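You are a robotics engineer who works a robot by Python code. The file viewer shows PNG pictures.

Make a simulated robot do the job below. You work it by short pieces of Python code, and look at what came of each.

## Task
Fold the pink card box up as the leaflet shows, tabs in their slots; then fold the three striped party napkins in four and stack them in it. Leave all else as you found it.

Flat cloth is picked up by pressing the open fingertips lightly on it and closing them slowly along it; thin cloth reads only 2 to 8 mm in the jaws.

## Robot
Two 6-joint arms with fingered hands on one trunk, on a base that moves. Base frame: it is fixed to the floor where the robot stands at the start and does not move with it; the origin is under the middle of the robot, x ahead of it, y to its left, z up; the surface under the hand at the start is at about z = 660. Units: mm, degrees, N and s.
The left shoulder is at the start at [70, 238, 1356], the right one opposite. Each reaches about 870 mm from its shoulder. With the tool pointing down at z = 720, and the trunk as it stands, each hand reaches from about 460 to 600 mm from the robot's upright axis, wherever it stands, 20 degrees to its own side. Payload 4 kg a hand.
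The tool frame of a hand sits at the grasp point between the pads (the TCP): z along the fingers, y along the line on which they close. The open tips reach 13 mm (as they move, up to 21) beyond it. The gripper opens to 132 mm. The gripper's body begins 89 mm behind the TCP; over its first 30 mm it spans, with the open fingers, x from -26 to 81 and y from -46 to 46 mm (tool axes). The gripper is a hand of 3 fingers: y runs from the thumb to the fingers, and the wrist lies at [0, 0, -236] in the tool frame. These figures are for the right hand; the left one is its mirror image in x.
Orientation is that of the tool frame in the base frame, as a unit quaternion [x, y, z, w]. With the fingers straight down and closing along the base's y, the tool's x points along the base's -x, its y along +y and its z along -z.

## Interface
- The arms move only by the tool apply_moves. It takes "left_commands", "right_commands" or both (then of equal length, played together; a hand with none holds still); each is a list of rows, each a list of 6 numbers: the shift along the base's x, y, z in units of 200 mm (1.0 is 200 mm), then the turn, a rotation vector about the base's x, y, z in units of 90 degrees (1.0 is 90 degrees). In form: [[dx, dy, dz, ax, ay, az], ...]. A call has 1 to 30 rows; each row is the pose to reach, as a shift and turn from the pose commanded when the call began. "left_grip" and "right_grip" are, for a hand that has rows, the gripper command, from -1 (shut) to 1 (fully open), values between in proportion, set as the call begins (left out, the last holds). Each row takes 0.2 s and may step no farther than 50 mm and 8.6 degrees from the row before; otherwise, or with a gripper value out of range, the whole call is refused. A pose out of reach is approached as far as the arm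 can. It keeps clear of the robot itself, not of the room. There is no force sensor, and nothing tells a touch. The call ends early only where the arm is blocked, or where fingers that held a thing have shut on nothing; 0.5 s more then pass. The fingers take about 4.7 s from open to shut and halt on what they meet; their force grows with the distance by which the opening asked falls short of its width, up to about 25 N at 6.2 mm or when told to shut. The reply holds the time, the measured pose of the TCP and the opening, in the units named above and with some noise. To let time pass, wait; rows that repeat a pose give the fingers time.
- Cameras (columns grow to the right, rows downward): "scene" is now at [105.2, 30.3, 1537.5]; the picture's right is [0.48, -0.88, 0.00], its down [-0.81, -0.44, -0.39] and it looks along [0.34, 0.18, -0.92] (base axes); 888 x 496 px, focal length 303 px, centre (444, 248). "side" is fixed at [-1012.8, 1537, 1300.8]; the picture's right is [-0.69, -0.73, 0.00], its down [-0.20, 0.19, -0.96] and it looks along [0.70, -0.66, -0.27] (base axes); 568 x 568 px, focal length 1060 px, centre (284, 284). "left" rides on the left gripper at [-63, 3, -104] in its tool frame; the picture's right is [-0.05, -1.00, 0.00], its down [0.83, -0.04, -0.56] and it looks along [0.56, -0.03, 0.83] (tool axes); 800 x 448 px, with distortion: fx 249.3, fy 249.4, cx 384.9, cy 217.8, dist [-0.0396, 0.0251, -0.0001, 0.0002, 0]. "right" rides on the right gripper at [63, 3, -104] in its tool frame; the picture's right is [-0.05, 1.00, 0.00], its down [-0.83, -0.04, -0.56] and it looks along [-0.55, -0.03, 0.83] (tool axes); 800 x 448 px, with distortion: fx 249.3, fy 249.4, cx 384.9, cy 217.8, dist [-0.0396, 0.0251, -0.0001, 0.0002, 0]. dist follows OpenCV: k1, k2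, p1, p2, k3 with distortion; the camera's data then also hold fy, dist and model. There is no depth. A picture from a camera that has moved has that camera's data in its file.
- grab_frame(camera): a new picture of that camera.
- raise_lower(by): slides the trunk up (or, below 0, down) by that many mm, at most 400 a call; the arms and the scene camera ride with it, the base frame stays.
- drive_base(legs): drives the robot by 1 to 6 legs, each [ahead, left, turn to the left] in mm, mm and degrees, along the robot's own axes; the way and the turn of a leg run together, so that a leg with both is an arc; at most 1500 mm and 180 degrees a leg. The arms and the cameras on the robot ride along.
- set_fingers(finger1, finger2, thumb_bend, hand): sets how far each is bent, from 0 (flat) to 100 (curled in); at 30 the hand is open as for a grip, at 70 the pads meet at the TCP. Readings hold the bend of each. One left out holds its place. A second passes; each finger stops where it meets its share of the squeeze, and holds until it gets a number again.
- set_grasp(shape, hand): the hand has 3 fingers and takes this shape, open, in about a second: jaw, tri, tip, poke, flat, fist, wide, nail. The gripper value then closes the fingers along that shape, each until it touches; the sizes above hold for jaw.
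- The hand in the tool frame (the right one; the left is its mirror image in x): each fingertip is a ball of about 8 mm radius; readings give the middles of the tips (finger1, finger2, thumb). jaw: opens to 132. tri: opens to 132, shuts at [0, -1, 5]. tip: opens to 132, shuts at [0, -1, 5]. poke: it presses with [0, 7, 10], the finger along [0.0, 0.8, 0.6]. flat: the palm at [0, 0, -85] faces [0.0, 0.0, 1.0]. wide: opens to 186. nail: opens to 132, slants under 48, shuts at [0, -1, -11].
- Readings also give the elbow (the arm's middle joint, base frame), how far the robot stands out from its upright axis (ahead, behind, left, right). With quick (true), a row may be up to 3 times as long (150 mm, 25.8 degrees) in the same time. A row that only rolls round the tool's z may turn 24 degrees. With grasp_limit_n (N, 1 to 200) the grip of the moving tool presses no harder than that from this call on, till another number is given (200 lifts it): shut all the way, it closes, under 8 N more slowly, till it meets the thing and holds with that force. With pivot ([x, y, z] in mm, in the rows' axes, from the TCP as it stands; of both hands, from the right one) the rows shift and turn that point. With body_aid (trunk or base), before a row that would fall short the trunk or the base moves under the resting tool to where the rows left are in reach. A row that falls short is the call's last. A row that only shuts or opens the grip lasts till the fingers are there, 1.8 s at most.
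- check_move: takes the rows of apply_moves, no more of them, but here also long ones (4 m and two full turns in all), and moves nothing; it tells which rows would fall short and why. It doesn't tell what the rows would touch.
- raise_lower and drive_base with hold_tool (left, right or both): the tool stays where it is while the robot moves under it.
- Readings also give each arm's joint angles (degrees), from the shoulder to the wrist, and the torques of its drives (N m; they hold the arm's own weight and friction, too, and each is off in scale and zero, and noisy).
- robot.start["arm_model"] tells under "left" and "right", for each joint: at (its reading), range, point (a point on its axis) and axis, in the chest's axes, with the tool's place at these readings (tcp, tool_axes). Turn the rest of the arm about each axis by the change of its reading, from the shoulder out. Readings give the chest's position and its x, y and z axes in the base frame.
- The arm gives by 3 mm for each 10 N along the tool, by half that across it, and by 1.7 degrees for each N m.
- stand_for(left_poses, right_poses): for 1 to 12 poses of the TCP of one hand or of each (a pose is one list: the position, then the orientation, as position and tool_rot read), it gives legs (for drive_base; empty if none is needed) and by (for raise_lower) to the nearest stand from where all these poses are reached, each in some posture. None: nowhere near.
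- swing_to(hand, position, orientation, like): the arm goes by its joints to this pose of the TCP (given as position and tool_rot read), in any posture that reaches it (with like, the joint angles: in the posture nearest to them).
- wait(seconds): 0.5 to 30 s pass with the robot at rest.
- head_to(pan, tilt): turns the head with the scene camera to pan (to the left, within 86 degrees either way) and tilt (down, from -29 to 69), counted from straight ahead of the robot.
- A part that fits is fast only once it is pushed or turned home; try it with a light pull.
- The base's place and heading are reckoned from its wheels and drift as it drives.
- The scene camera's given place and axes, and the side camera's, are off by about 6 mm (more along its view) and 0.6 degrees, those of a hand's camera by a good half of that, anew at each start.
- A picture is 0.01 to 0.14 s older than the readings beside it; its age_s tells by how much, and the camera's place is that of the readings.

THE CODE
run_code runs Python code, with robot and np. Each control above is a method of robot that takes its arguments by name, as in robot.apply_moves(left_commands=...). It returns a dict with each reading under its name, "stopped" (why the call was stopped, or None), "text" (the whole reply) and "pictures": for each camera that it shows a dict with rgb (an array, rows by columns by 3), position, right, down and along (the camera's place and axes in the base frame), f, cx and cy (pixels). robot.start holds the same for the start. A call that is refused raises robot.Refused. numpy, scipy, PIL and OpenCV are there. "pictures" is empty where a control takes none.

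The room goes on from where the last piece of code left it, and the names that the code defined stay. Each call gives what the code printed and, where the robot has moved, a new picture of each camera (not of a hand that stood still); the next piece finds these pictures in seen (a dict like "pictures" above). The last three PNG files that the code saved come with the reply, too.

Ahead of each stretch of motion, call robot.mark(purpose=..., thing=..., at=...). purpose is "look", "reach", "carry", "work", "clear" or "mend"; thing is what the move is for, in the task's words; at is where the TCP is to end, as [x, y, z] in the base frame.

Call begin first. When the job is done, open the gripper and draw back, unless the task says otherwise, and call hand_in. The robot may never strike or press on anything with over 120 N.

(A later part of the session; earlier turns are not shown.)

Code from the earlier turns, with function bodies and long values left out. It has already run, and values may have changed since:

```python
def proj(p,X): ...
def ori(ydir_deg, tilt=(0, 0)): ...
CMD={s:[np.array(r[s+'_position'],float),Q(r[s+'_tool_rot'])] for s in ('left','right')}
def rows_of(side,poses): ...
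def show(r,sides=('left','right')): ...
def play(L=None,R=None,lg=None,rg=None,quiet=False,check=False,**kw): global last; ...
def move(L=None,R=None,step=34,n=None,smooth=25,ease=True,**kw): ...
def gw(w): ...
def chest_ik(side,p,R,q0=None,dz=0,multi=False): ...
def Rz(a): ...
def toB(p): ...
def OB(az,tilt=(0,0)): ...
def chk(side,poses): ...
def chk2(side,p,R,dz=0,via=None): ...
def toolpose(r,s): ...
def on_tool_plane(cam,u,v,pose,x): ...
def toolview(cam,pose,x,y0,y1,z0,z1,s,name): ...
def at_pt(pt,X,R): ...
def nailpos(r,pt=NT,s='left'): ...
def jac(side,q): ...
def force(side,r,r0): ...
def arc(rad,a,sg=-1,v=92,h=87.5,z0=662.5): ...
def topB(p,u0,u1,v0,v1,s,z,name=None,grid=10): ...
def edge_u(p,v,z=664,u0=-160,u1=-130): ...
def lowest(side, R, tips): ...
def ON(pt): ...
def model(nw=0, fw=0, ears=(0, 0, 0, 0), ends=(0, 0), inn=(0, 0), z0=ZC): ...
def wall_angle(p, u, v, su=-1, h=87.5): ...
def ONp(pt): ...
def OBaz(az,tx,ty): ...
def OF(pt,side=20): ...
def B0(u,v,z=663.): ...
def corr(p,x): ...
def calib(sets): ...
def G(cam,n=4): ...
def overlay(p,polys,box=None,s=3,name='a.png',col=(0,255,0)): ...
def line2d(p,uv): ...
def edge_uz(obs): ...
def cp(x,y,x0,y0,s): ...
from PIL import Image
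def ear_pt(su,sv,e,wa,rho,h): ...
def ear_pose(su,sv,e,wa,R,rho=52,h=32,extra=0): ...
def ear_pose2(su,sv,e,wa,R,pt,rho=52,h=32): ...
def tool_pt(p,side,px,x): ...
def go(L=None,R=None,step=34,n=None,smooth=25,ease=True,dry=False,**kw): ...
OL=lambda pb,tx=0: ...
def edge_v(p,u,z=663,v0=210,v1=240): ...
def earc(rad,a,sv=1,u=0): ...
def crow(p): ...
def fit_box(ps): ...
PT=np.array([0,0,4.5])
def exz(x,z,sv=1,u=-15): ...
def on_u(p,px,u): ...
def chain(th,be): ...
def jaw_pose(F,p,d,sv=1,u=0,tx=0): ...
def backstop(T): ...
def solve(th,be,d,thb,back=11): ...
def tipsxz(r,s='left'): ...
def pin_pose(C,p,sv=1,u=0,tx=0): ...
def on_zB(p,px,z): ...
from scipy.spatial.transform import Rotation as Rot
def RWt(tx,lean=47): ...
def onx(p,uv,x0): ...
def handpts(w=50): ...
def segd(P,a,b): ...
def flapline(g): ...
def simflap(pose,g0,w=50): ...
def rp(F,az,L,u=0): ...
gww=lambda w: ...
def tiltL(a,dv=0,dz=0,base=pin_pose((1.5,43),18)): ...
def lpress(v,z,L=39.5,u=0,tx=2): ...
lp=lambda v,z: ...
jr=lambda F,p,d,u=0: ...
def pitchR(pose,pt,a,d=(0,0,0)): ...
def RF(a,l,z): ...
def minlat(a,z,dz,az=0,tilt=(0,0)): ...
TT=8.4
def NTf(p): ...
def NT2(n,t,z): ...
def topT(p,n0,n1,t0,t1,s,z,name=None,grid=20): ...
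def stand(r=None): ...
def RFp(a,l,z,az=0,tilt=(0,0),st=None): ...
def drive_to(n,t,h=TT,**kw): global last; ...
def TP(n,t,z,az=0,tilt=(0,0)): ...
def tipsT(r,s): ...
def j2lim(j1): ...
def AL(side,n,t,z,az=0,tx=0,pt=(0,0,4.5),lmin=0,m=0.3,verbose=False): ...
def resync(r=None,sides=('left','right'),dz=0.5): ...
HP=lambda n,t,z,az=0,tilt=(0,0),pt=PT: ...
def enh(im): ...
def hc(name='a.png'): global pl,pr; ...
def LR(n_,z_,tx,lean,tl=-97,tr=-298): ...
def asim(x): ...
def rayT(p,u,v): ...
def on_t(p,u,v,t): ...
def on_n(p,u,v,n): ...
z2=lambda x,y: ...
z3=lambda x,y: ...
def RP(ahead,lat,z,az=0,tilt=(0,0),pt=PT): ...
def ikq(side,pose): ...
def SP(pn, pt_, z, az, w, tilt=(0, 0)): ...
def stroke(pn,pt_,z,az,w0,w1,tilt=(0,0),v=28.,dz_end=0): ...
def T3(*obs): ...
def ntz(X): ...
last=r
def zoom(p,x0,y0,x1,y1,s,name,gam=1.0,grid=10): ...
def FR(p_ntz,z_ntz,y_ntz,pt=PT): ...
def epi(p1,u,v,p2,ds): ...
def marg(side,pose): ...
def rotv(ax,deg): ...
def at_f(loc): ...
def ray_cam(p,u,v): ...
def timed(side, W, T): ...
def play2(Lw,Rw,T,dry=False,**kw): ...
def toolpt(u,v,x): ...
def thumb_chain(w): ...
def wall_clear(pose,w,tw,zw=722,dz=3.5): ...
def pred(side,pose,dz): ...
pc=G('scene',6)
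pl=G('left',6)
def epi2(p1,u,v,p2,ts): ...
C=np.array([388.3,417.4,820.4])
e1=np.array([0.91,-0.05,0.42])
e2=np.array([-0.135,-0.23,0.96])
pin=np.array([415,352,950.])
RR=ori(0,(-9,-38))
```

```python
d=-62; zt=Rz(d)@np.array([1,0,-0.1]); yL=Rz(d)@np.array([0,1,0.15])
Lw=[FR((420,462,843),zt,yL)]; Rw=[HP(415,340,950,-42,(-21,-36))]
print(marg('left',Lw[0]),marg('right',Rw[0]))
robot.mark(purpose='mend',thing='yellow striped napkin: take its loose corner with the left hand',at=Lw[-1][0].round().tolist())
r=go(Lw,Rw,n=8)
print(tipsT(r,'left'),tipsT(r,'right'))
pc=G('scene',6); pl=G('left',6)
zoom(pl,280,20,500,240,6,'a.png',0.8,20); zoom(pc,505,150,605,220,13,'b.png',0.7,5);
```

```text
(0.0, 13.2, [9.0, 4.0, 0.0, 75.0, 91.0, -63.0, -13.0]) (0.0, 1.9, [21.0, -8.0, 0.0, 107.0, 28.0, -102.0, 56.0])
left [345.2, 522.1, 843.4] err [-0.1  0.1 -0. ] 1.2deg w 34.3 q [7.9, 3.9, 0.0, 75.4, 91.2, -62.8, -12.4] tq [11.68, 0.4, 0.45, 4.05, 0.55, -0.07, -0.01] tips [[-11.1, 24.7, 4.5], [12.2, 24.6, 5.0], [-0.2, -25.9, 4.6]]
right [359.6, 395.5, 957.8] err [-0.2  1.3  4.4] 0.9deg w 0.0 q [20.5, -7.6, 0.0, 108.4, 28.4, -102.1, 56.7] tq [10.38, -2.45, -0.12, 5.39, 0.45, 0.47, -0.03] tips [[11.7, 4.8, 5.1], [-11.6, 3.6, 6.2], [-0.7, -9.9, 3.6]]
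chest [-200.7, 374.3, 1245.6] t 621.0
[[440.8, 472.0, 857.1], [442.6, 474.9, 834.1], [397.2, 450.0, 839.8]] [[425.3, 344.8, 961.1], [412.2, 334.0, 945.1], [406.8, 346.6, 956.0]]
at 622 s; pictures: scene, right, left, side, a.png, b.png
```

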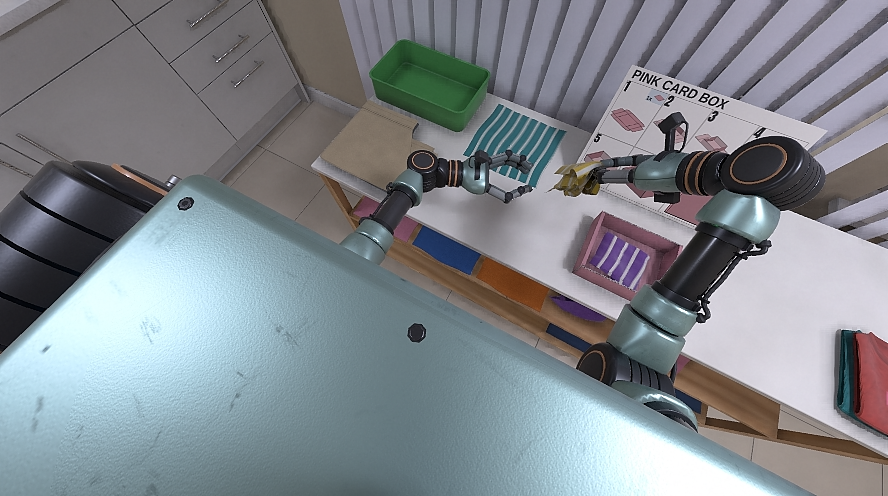

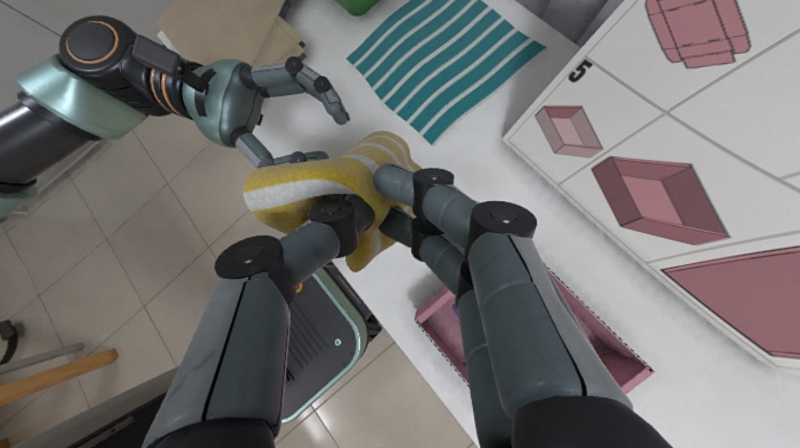

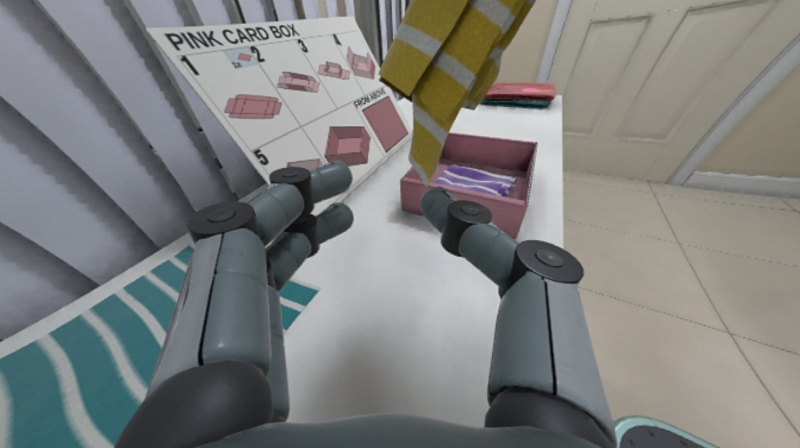

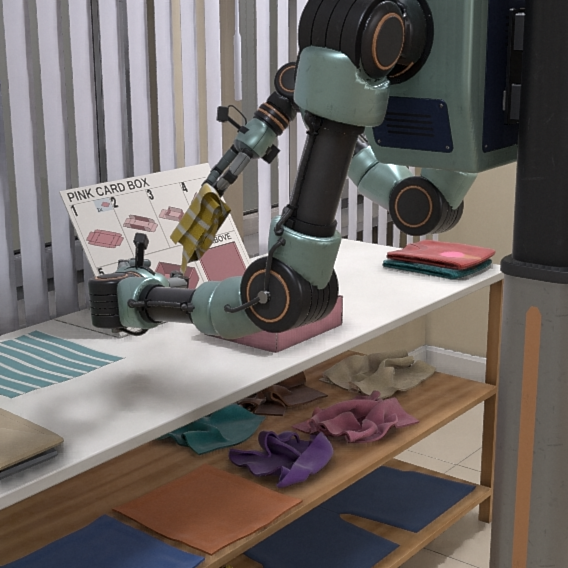

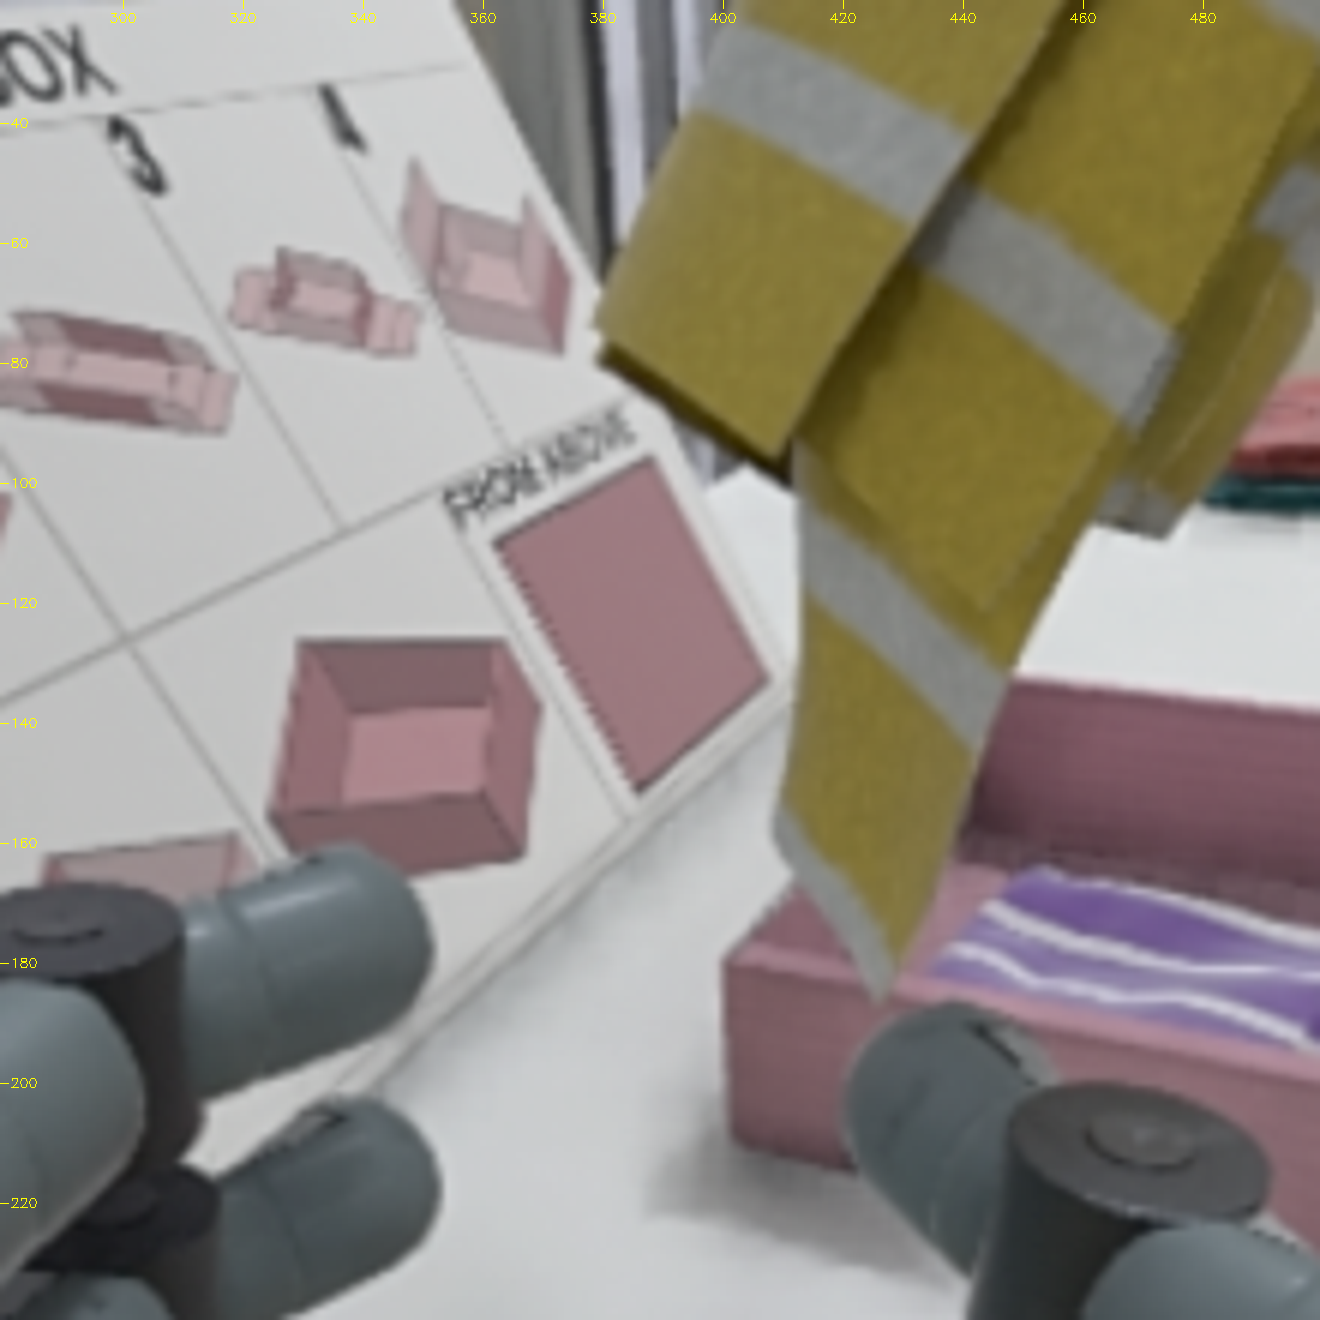

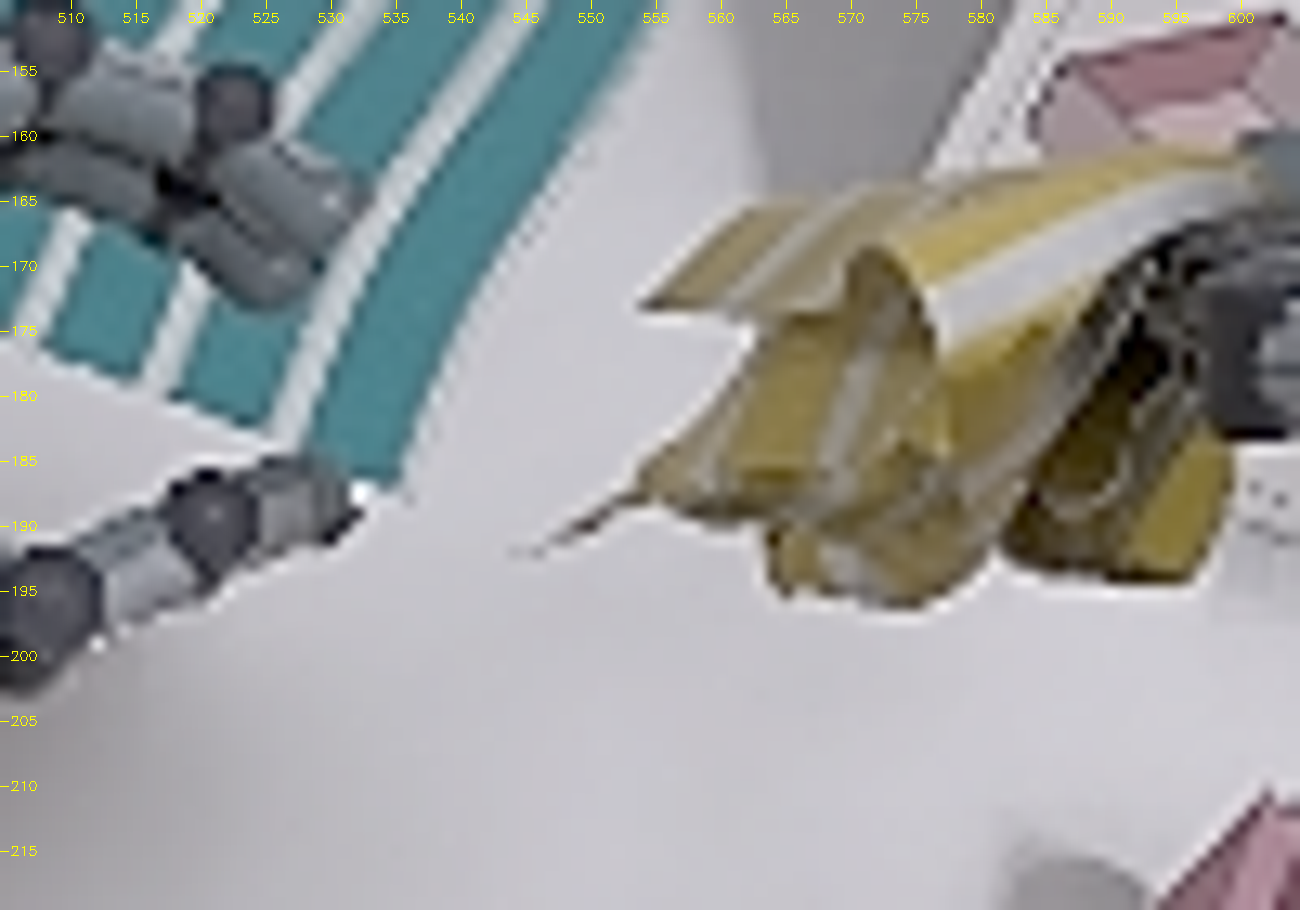

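```python
P,R=toolpose(last,'left')
for nm,obs in [('C',[(pl,426,186),(pc,543.5,192.3)]),('s1',[(pl,444,138),(pc,559,189)]),('far',[(pl,408.5,158),(pc,558,183.5)]),('B',[(pl,443,121),(pc,563,186)]),('A',[(pl,409,96),(pc,553.5,173)])]:
    X,e=T3(*obs); print(nm,ntz(X),np.round(e,1).tolist(),(R.T@(X-P)).round(1))
for uv in [(444,138),(408.5,158),(443,121)]:
    print(uv,epi2(pl,*uv,pc,[420,405,390,375,360]))
```

```text
C [415.4 417.4 827.4] [[-0.6, -0.5], [-0.2, 0.2]] [  8.5 -26.6  42.9]
s1 [416.5 391.1 852.3] [[-4.8, -4.8], [-1.1, 1.9]] [-19.8 -34.7  64.1]
far [440.4 397.3 837.5] [[-5.4, -5.1], [-1.1, 2.2]] [ -2.6 -12.8  71.5]
B [419.7 386.6 862.1] [[-5.5, -5.4], [-1.2, 2.1]] [-29.9 -32.7  68.6]
A [427.9 417.6 882.7] [[-3.5, -3.0], [-0.4, 1.1]] [-45.1  -8.4  43.5]
(444, 138) [([405.0, 420.0, 861.0], [545.1, 187.1]), ([409.0, 405.0, 855.0], [551.2, 190.0]), ([414.0, 390.0, 849.0], [557.3, 192.9]), ([418.0, 375.0, 842.0], [563.3, 195.8]), ([422.0, 360.0, 836.0], [569.2, 198.6])]
(408.5, 158) [([426.0, 420.0, 846.0], [546.5, 184.0]), ([433.0, 405.0, 838.0], [552.6, 186.5]), ([440.0, 390.0, 830.0], [558.6, 189.0]), ([447.0, 375.0, 822.0], [564.5, 191.4]), ([453.0, 360.0, 814.0], [570.2, 193.8])]
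(443, 121) [([406.0, 420.0, 870.0], [546.5, 184.4]), ([410.0, 405.0, 865.0], [552.9, 187.1]), ([415.0, 390.0, 860.0], [559.3, 189.7]), ([420.0, 375.0, 854.0], [565.5, 192.3]), ([424.0, 360.0, 849.0], [571.7, 194.9])]
at 622 s; pictures: none, as the robot has not moved
```

```python
zt=np.array([0.54,-0.84,-0.06]); yL=np.array([0.79,0.50,0.27]); g=np.array([422.5,399.5,841.])
Lw=[FR(g-38*zt,zt,yL),FR(g,zt,yL)]
print([marg('left',w) for w in Lw])
r=go(L=Lw,n=7,smooth=15,lg=gw(30))
print(tipsT(r,'left'))
pc=G('scene',6); pl=G('left',6)
zoom(pl,300,80,480,260,7,'a.png',0.8,20); zoom(pc,505,150,605,220,13,'b.png',0.7,5);
```

```text
[(0.0, 7.9, [2.0, -1.0, 0.0, 81.0, 89.0, -58.0, -22.0]), (0.0, 3.6, [6.0, -5.0, 0.0, 75.0, 86.0, -57.0, -24.0])]
left [356.3, 461.8, 840.8] err [-0.4  1.5 -0.5] 1.3deg w 28.9 q [5.3, -5.6, 0.0, 76.1, 86.4, -55.8, -23.7] tq [11.02, -2.15, 0.45, 4.25, 0.59, -0.17, -0.03] tips [[-11.9, 22.9, 6.0], [11.6, 23.0, 4.6], [-0.9, -24.3, 4.0]]
chest [-200.8, 374.1, 1245.6] t 624.1
[[439.5, 409.5, 858.0], [443.4, 415.2, 835.5], [402.3, 388.6, 835.0]]
at 624 s; pictures: scene, left, side, a.png, b.png
```

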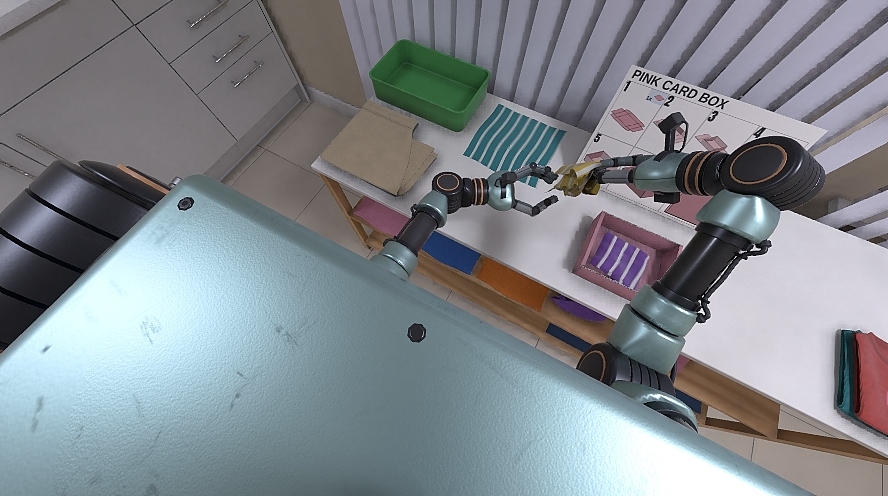

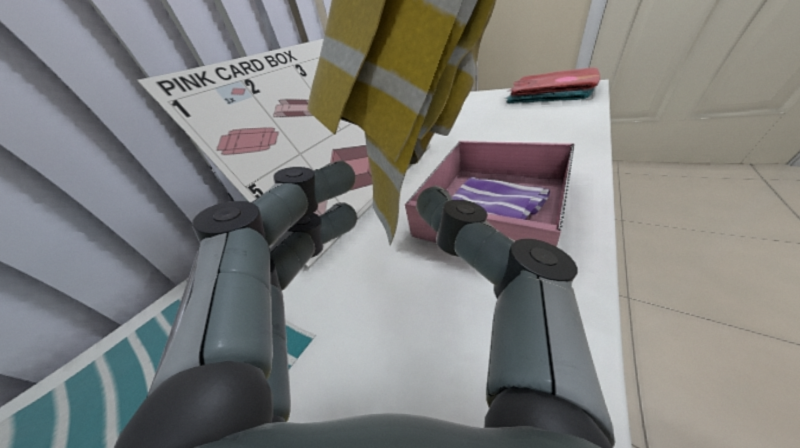

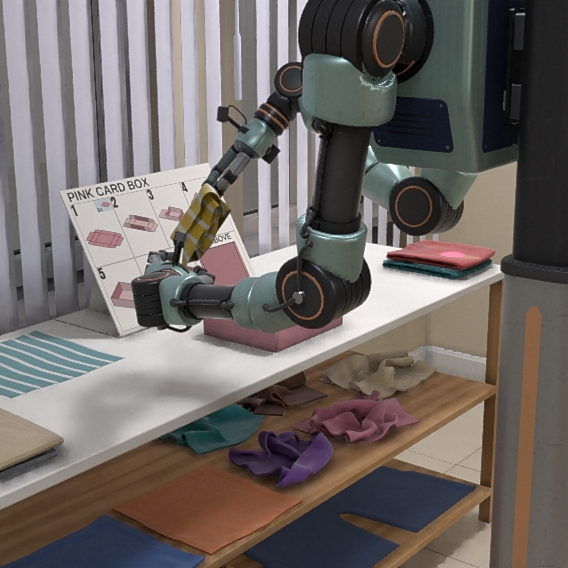

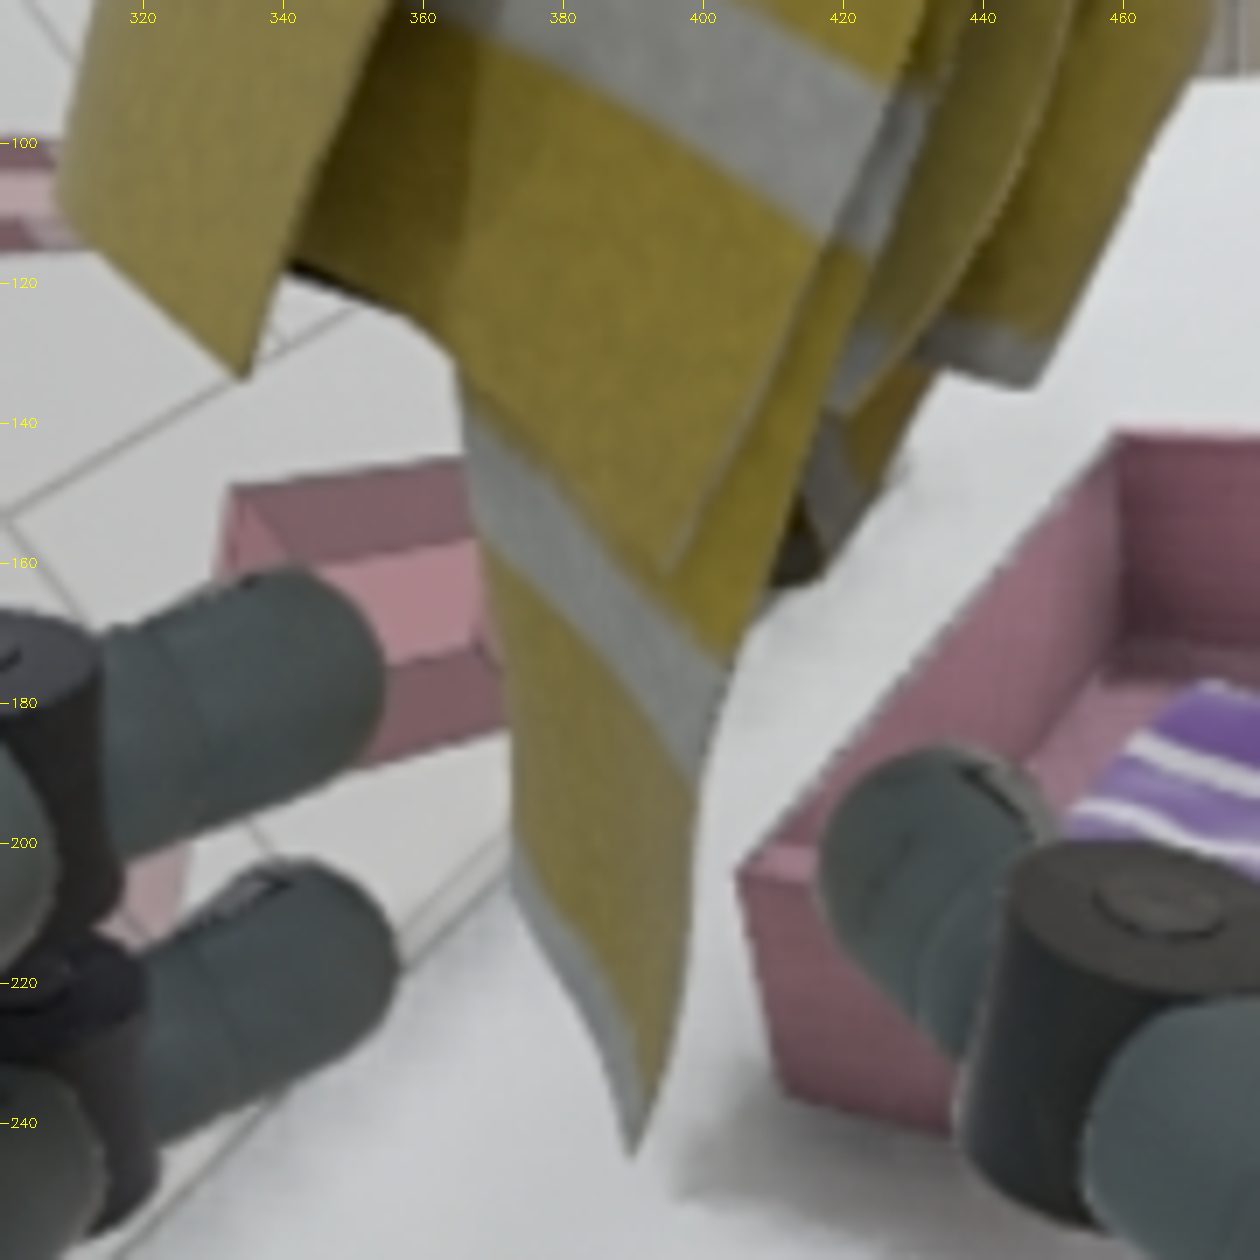

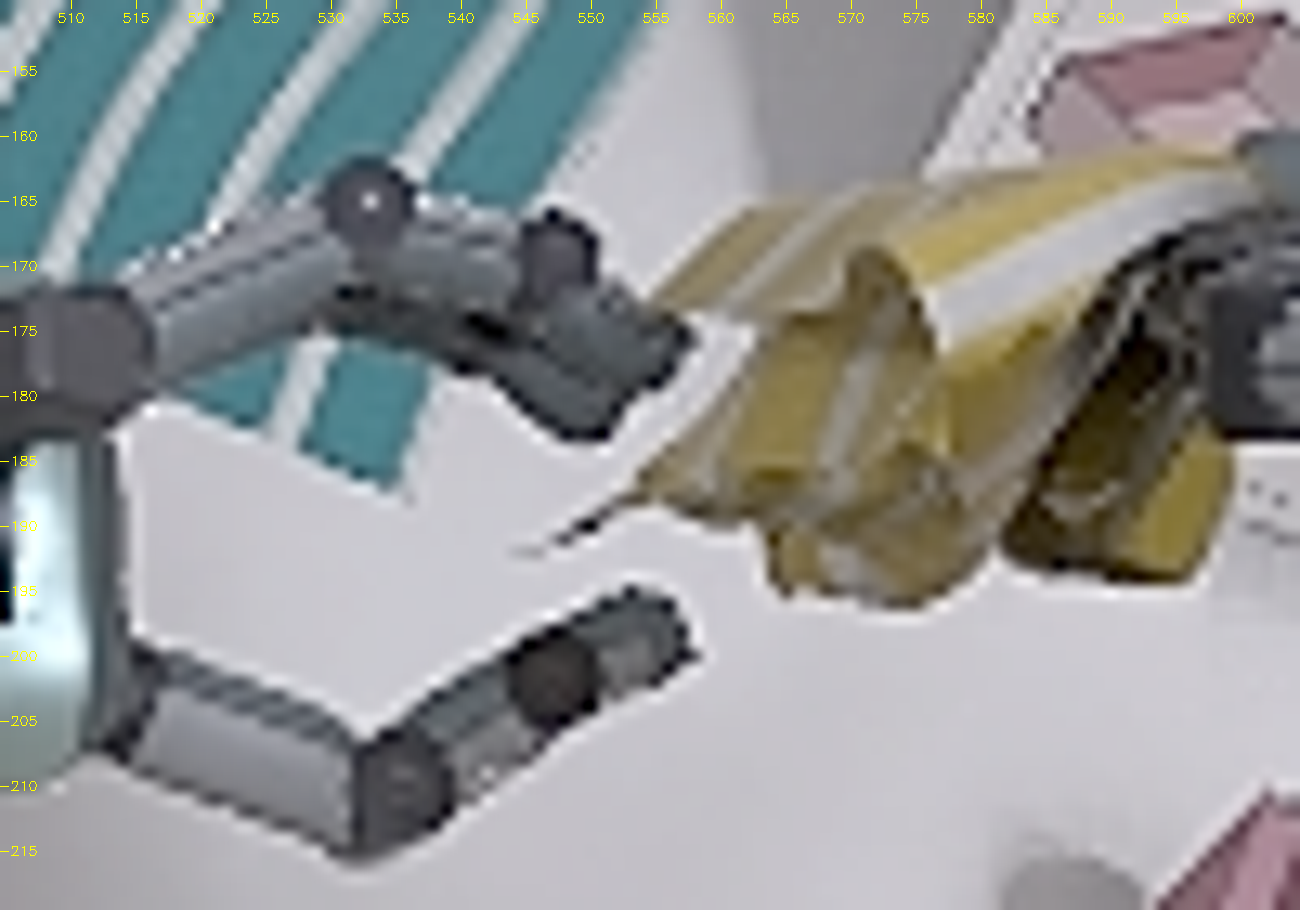

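```python
P,R=toolpose(last,'left'); X,e=T3((pl,390,245),(pc,543.5,192.3)); print(ntz(X),np.round(e,1).tolist(),(R.T@(X-P)).round(1))
r=play(L=[CMD['left']]*2,lg=-1,grasp_limit_n=12)
print(tipsT(r,'left'),r['left_fingertips'])
pc=G('scene',6); pl=G('left',6)
zoom(pl,300,80,480,260,7,'a.png',0.8,20); zoom(pc,505,150,605,220,13,'b.png',0.7,5);
```

```text
[413.1 417.3 829.6] [[-1.9, -1.5], [-0.2, 0.4]] [ 11.9  -2.  -13.6]
left [356.3, 461.2, 840.6] err [-0.4  0.9 -0.7] 1.2deg w 0.0 q [5.3, -5.6, 0.0, 76.0, 86.4, -55.7, -23.8] tq [10.51, -2.06, 0.54, 4.19, 0.57, -0.15, -0.02] tips [[-13.0, 6.4, 6.7], [11.3, 3.2, 6.1], [-0.5, -5.7, 5.0]]
chest [-200.8, 374.0, 1245.6] t 626.1
[[426.2, 399.5, 854.4], [428.0, 403.0, 830.2], [417.9, 397.0, 839.3]] [[-13.0, 6.4, 6.7], [11.3, 3.2, 6.1], [-0.5, -5.7, 5.0]]
at 626 s; pictures: scene, left, side, a.png, b.png
```

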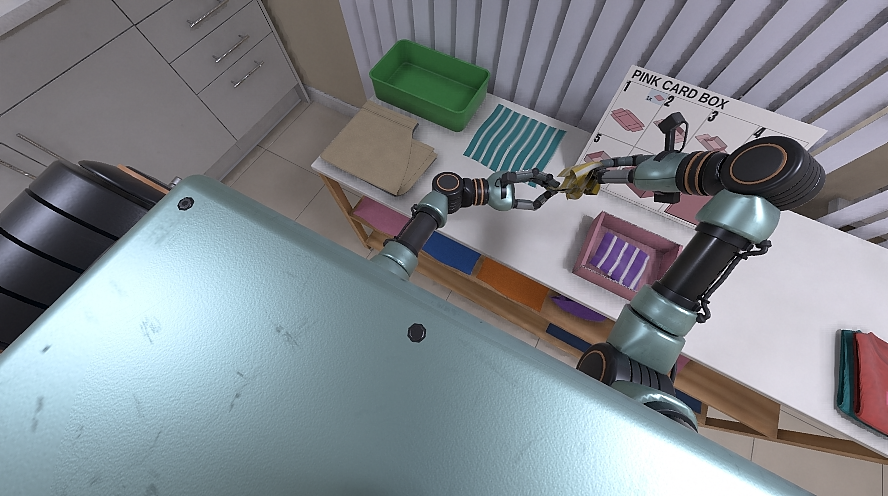

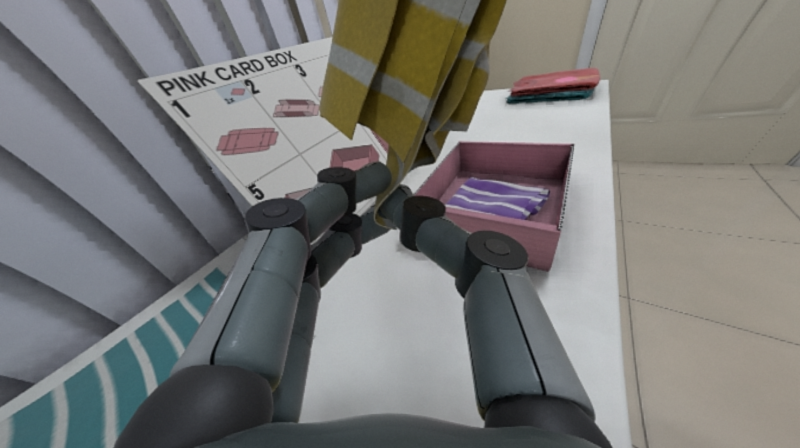

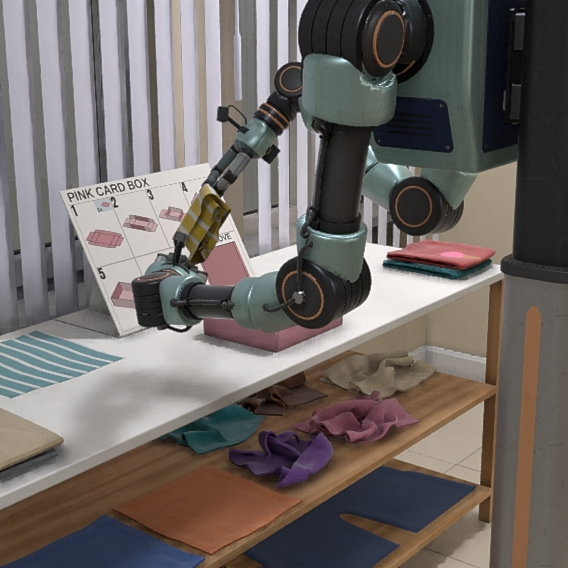

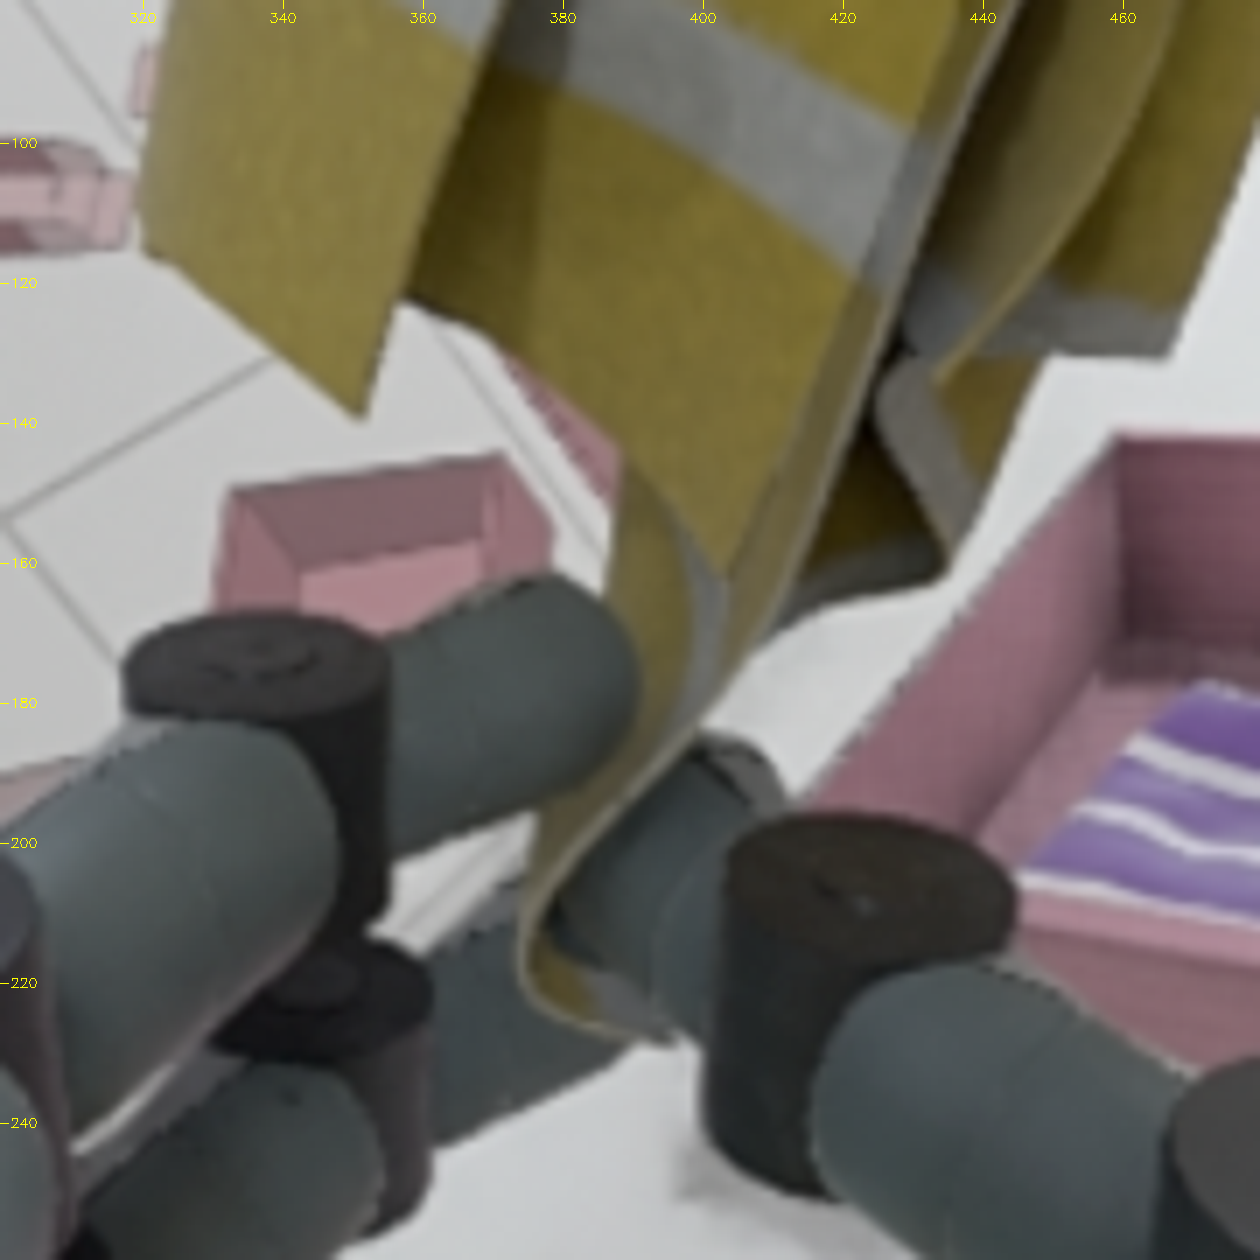

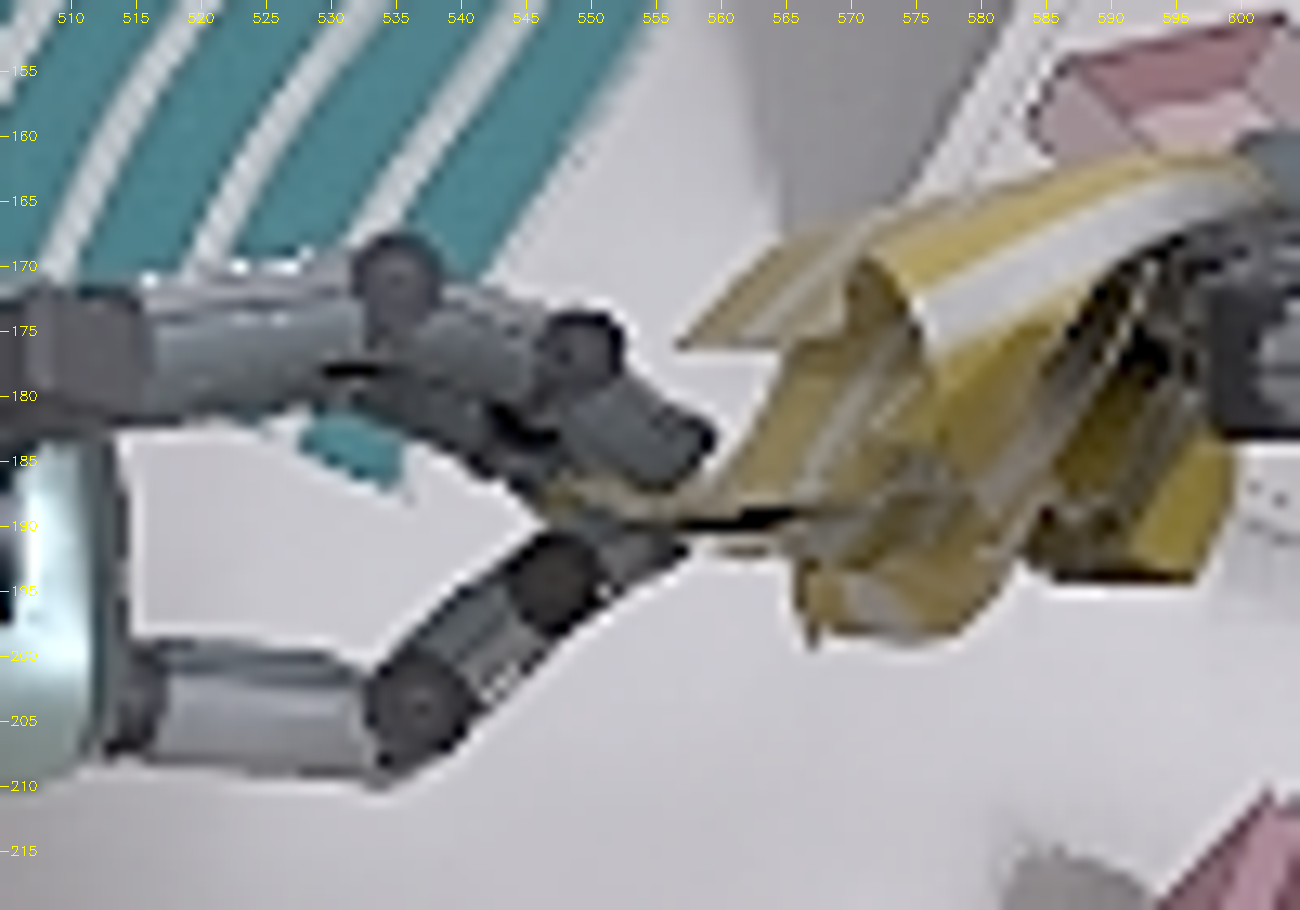

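```python
Lw=[HP(420,452,890,12,(-10,68)),HP(420,462,950,4,(-10,50)),HP(420,447,1000,0,(-12,40))]
Rw=[HP(415,340,945,-30,(-16,-38)),HP(415,338,935,-15,(-10,-42)),HP(415,345,925,0,(-6,-46))]
for a,b in zip(Lw,Rw): print(marg('left',a),marg('right',b),np.linalg.norm(a[0]+a[1]@PT-b[0]-b[1]@PT).round())
print(Rz(-TT)@CMD['left'][1],Rz(-TT)@Lw[0][1])
```

```text
(0.0, 14.2, [23.0, 4.0, 0.0, 75.0, 72.0, -87.0, 14.0]) (0.0, 4.6, [23.0, -5.0, 0.0, 103.0, 33.0, -104.0, 47.0]) 125.0
(0.0, 11.5, [27.0, 0.0, 0.0, 92.0, 51.0, -100.0, 22.0]) (0.0, 8.8, [26.0, -2.0, 0.0, 96.0, 41.0, -104.0, 33.0]) 125.0
(0.0, 4.7, [32.0, -8.0, 0.0, 99.0, 35.0, -111.0, 22.0]) (0.0, 10.2, [27.0, -1.0, 0.0, 90.0, 47.0, -103.0, 18.0]) 127.0
[[ 0.20216109  0.81716827  0.53978413]
 [ 0.19846302  0.5055457  -0.8396642 ]
 [-0.95903249  0.27687462 -0.05997601]] [[-0.11538081  0.98402446  0.13558438]
 [ 0.34893758  0.16794902 -0.9219738 ]
 [-0.93001604 -0.05906759 -0.36274121]]
at 626 s; pictures: none, as the robot has not moved
```

```python
robot.mark(purpose='mend',thing='yellow striped napkin: let it fall open from one corner',at=Lw[-1][0].round().tolist())
r=play2(Lw,Rw,[5,9,13],lg=-1,rg=-1,grasp_limit_n=14)
pa=G('scene',2)
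Rw=[HP(415,345,925,0,(-6,-46)),HP(415,338,931,0,(-6,-48)),HP(415,310,950,0,(-5,-52)),HP(413,275,945,0,(-4,-58))]
r=play2(None,Rw,[3,5,8,11],rg=gww(50))
print(tipsT(r,'left'),tipsT(r,'right'))
pc=G('scene',4); pl=G('left',3); pr=G('right',3); pd=G('side',4)
Image.fromarray(np.hstack([zoom(pa,490,100,640,260,5,None,0.8,20),zoom(pc,490,100,640,260,5,None,0.8,20)])).save('a.png'); zoom(pd,100,140,280,380,5,'b.png',0.8,20);
```

```text
left [348.1, 507.4, 1002.9] err [-0.8  1.1 -0.5] 1.5deg w 0.0 q [31.5, -8.1, 0.0, 100.6, 34.7, -111.2, 22.9] tq [16.18, -2.52, 0.55, 3.51, 0.31, 0.24, 0.03] tips [[-13.0, 6.4, 6.7], [12.2, 1.7, 6.0], [0.2, -3.9, 5.4]]
right [359.4, 399.3, 932.9] err [-0.8  0.6  4.8] 1.1deg w 0.0 q [26.6, -0.2, 0.0, 91.4, 48.3, -103.1, 18.5] tq [12.28, -0.35, -0.26, 5.8, 0.63, 0.32, -0.07] tips [[11.9, 2.0, 5.0], [-12.5, 3.1, 5.2], [-0.7, -9.9, 3.6]]
chest [-200.0, 373.8, 1245.6] t 629.4
right [368.6, 329.1, 951.3] err [-0.1  0.5  3.9] 0.9deg w 49.7 q [26.6, 15.2, 0.0, 85.3, 74.6, -98.4, 16.8] tq [12.12, 2.45, -0.05, 5.87, 0.64, 0.18, -0.02] tips [[11.1, 33.7, 4.9], [-11.8, 33.4, 5.3], [0.6, -34.3, 4.9]]
chest [-199.9, 373.7, 1245.6] t 633.7
[[425.7, 437.0, 1007.2], [422.2, 456.2, 990.6], [416.0, 446.9, 997.7]] [[446.3, 280.5, 960.2], [446.7, 269.1, 940.3], [378.8, 277.4, 947.4]]
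at 639 s; pictures: scene, right, left, side, a.png, b.png
```

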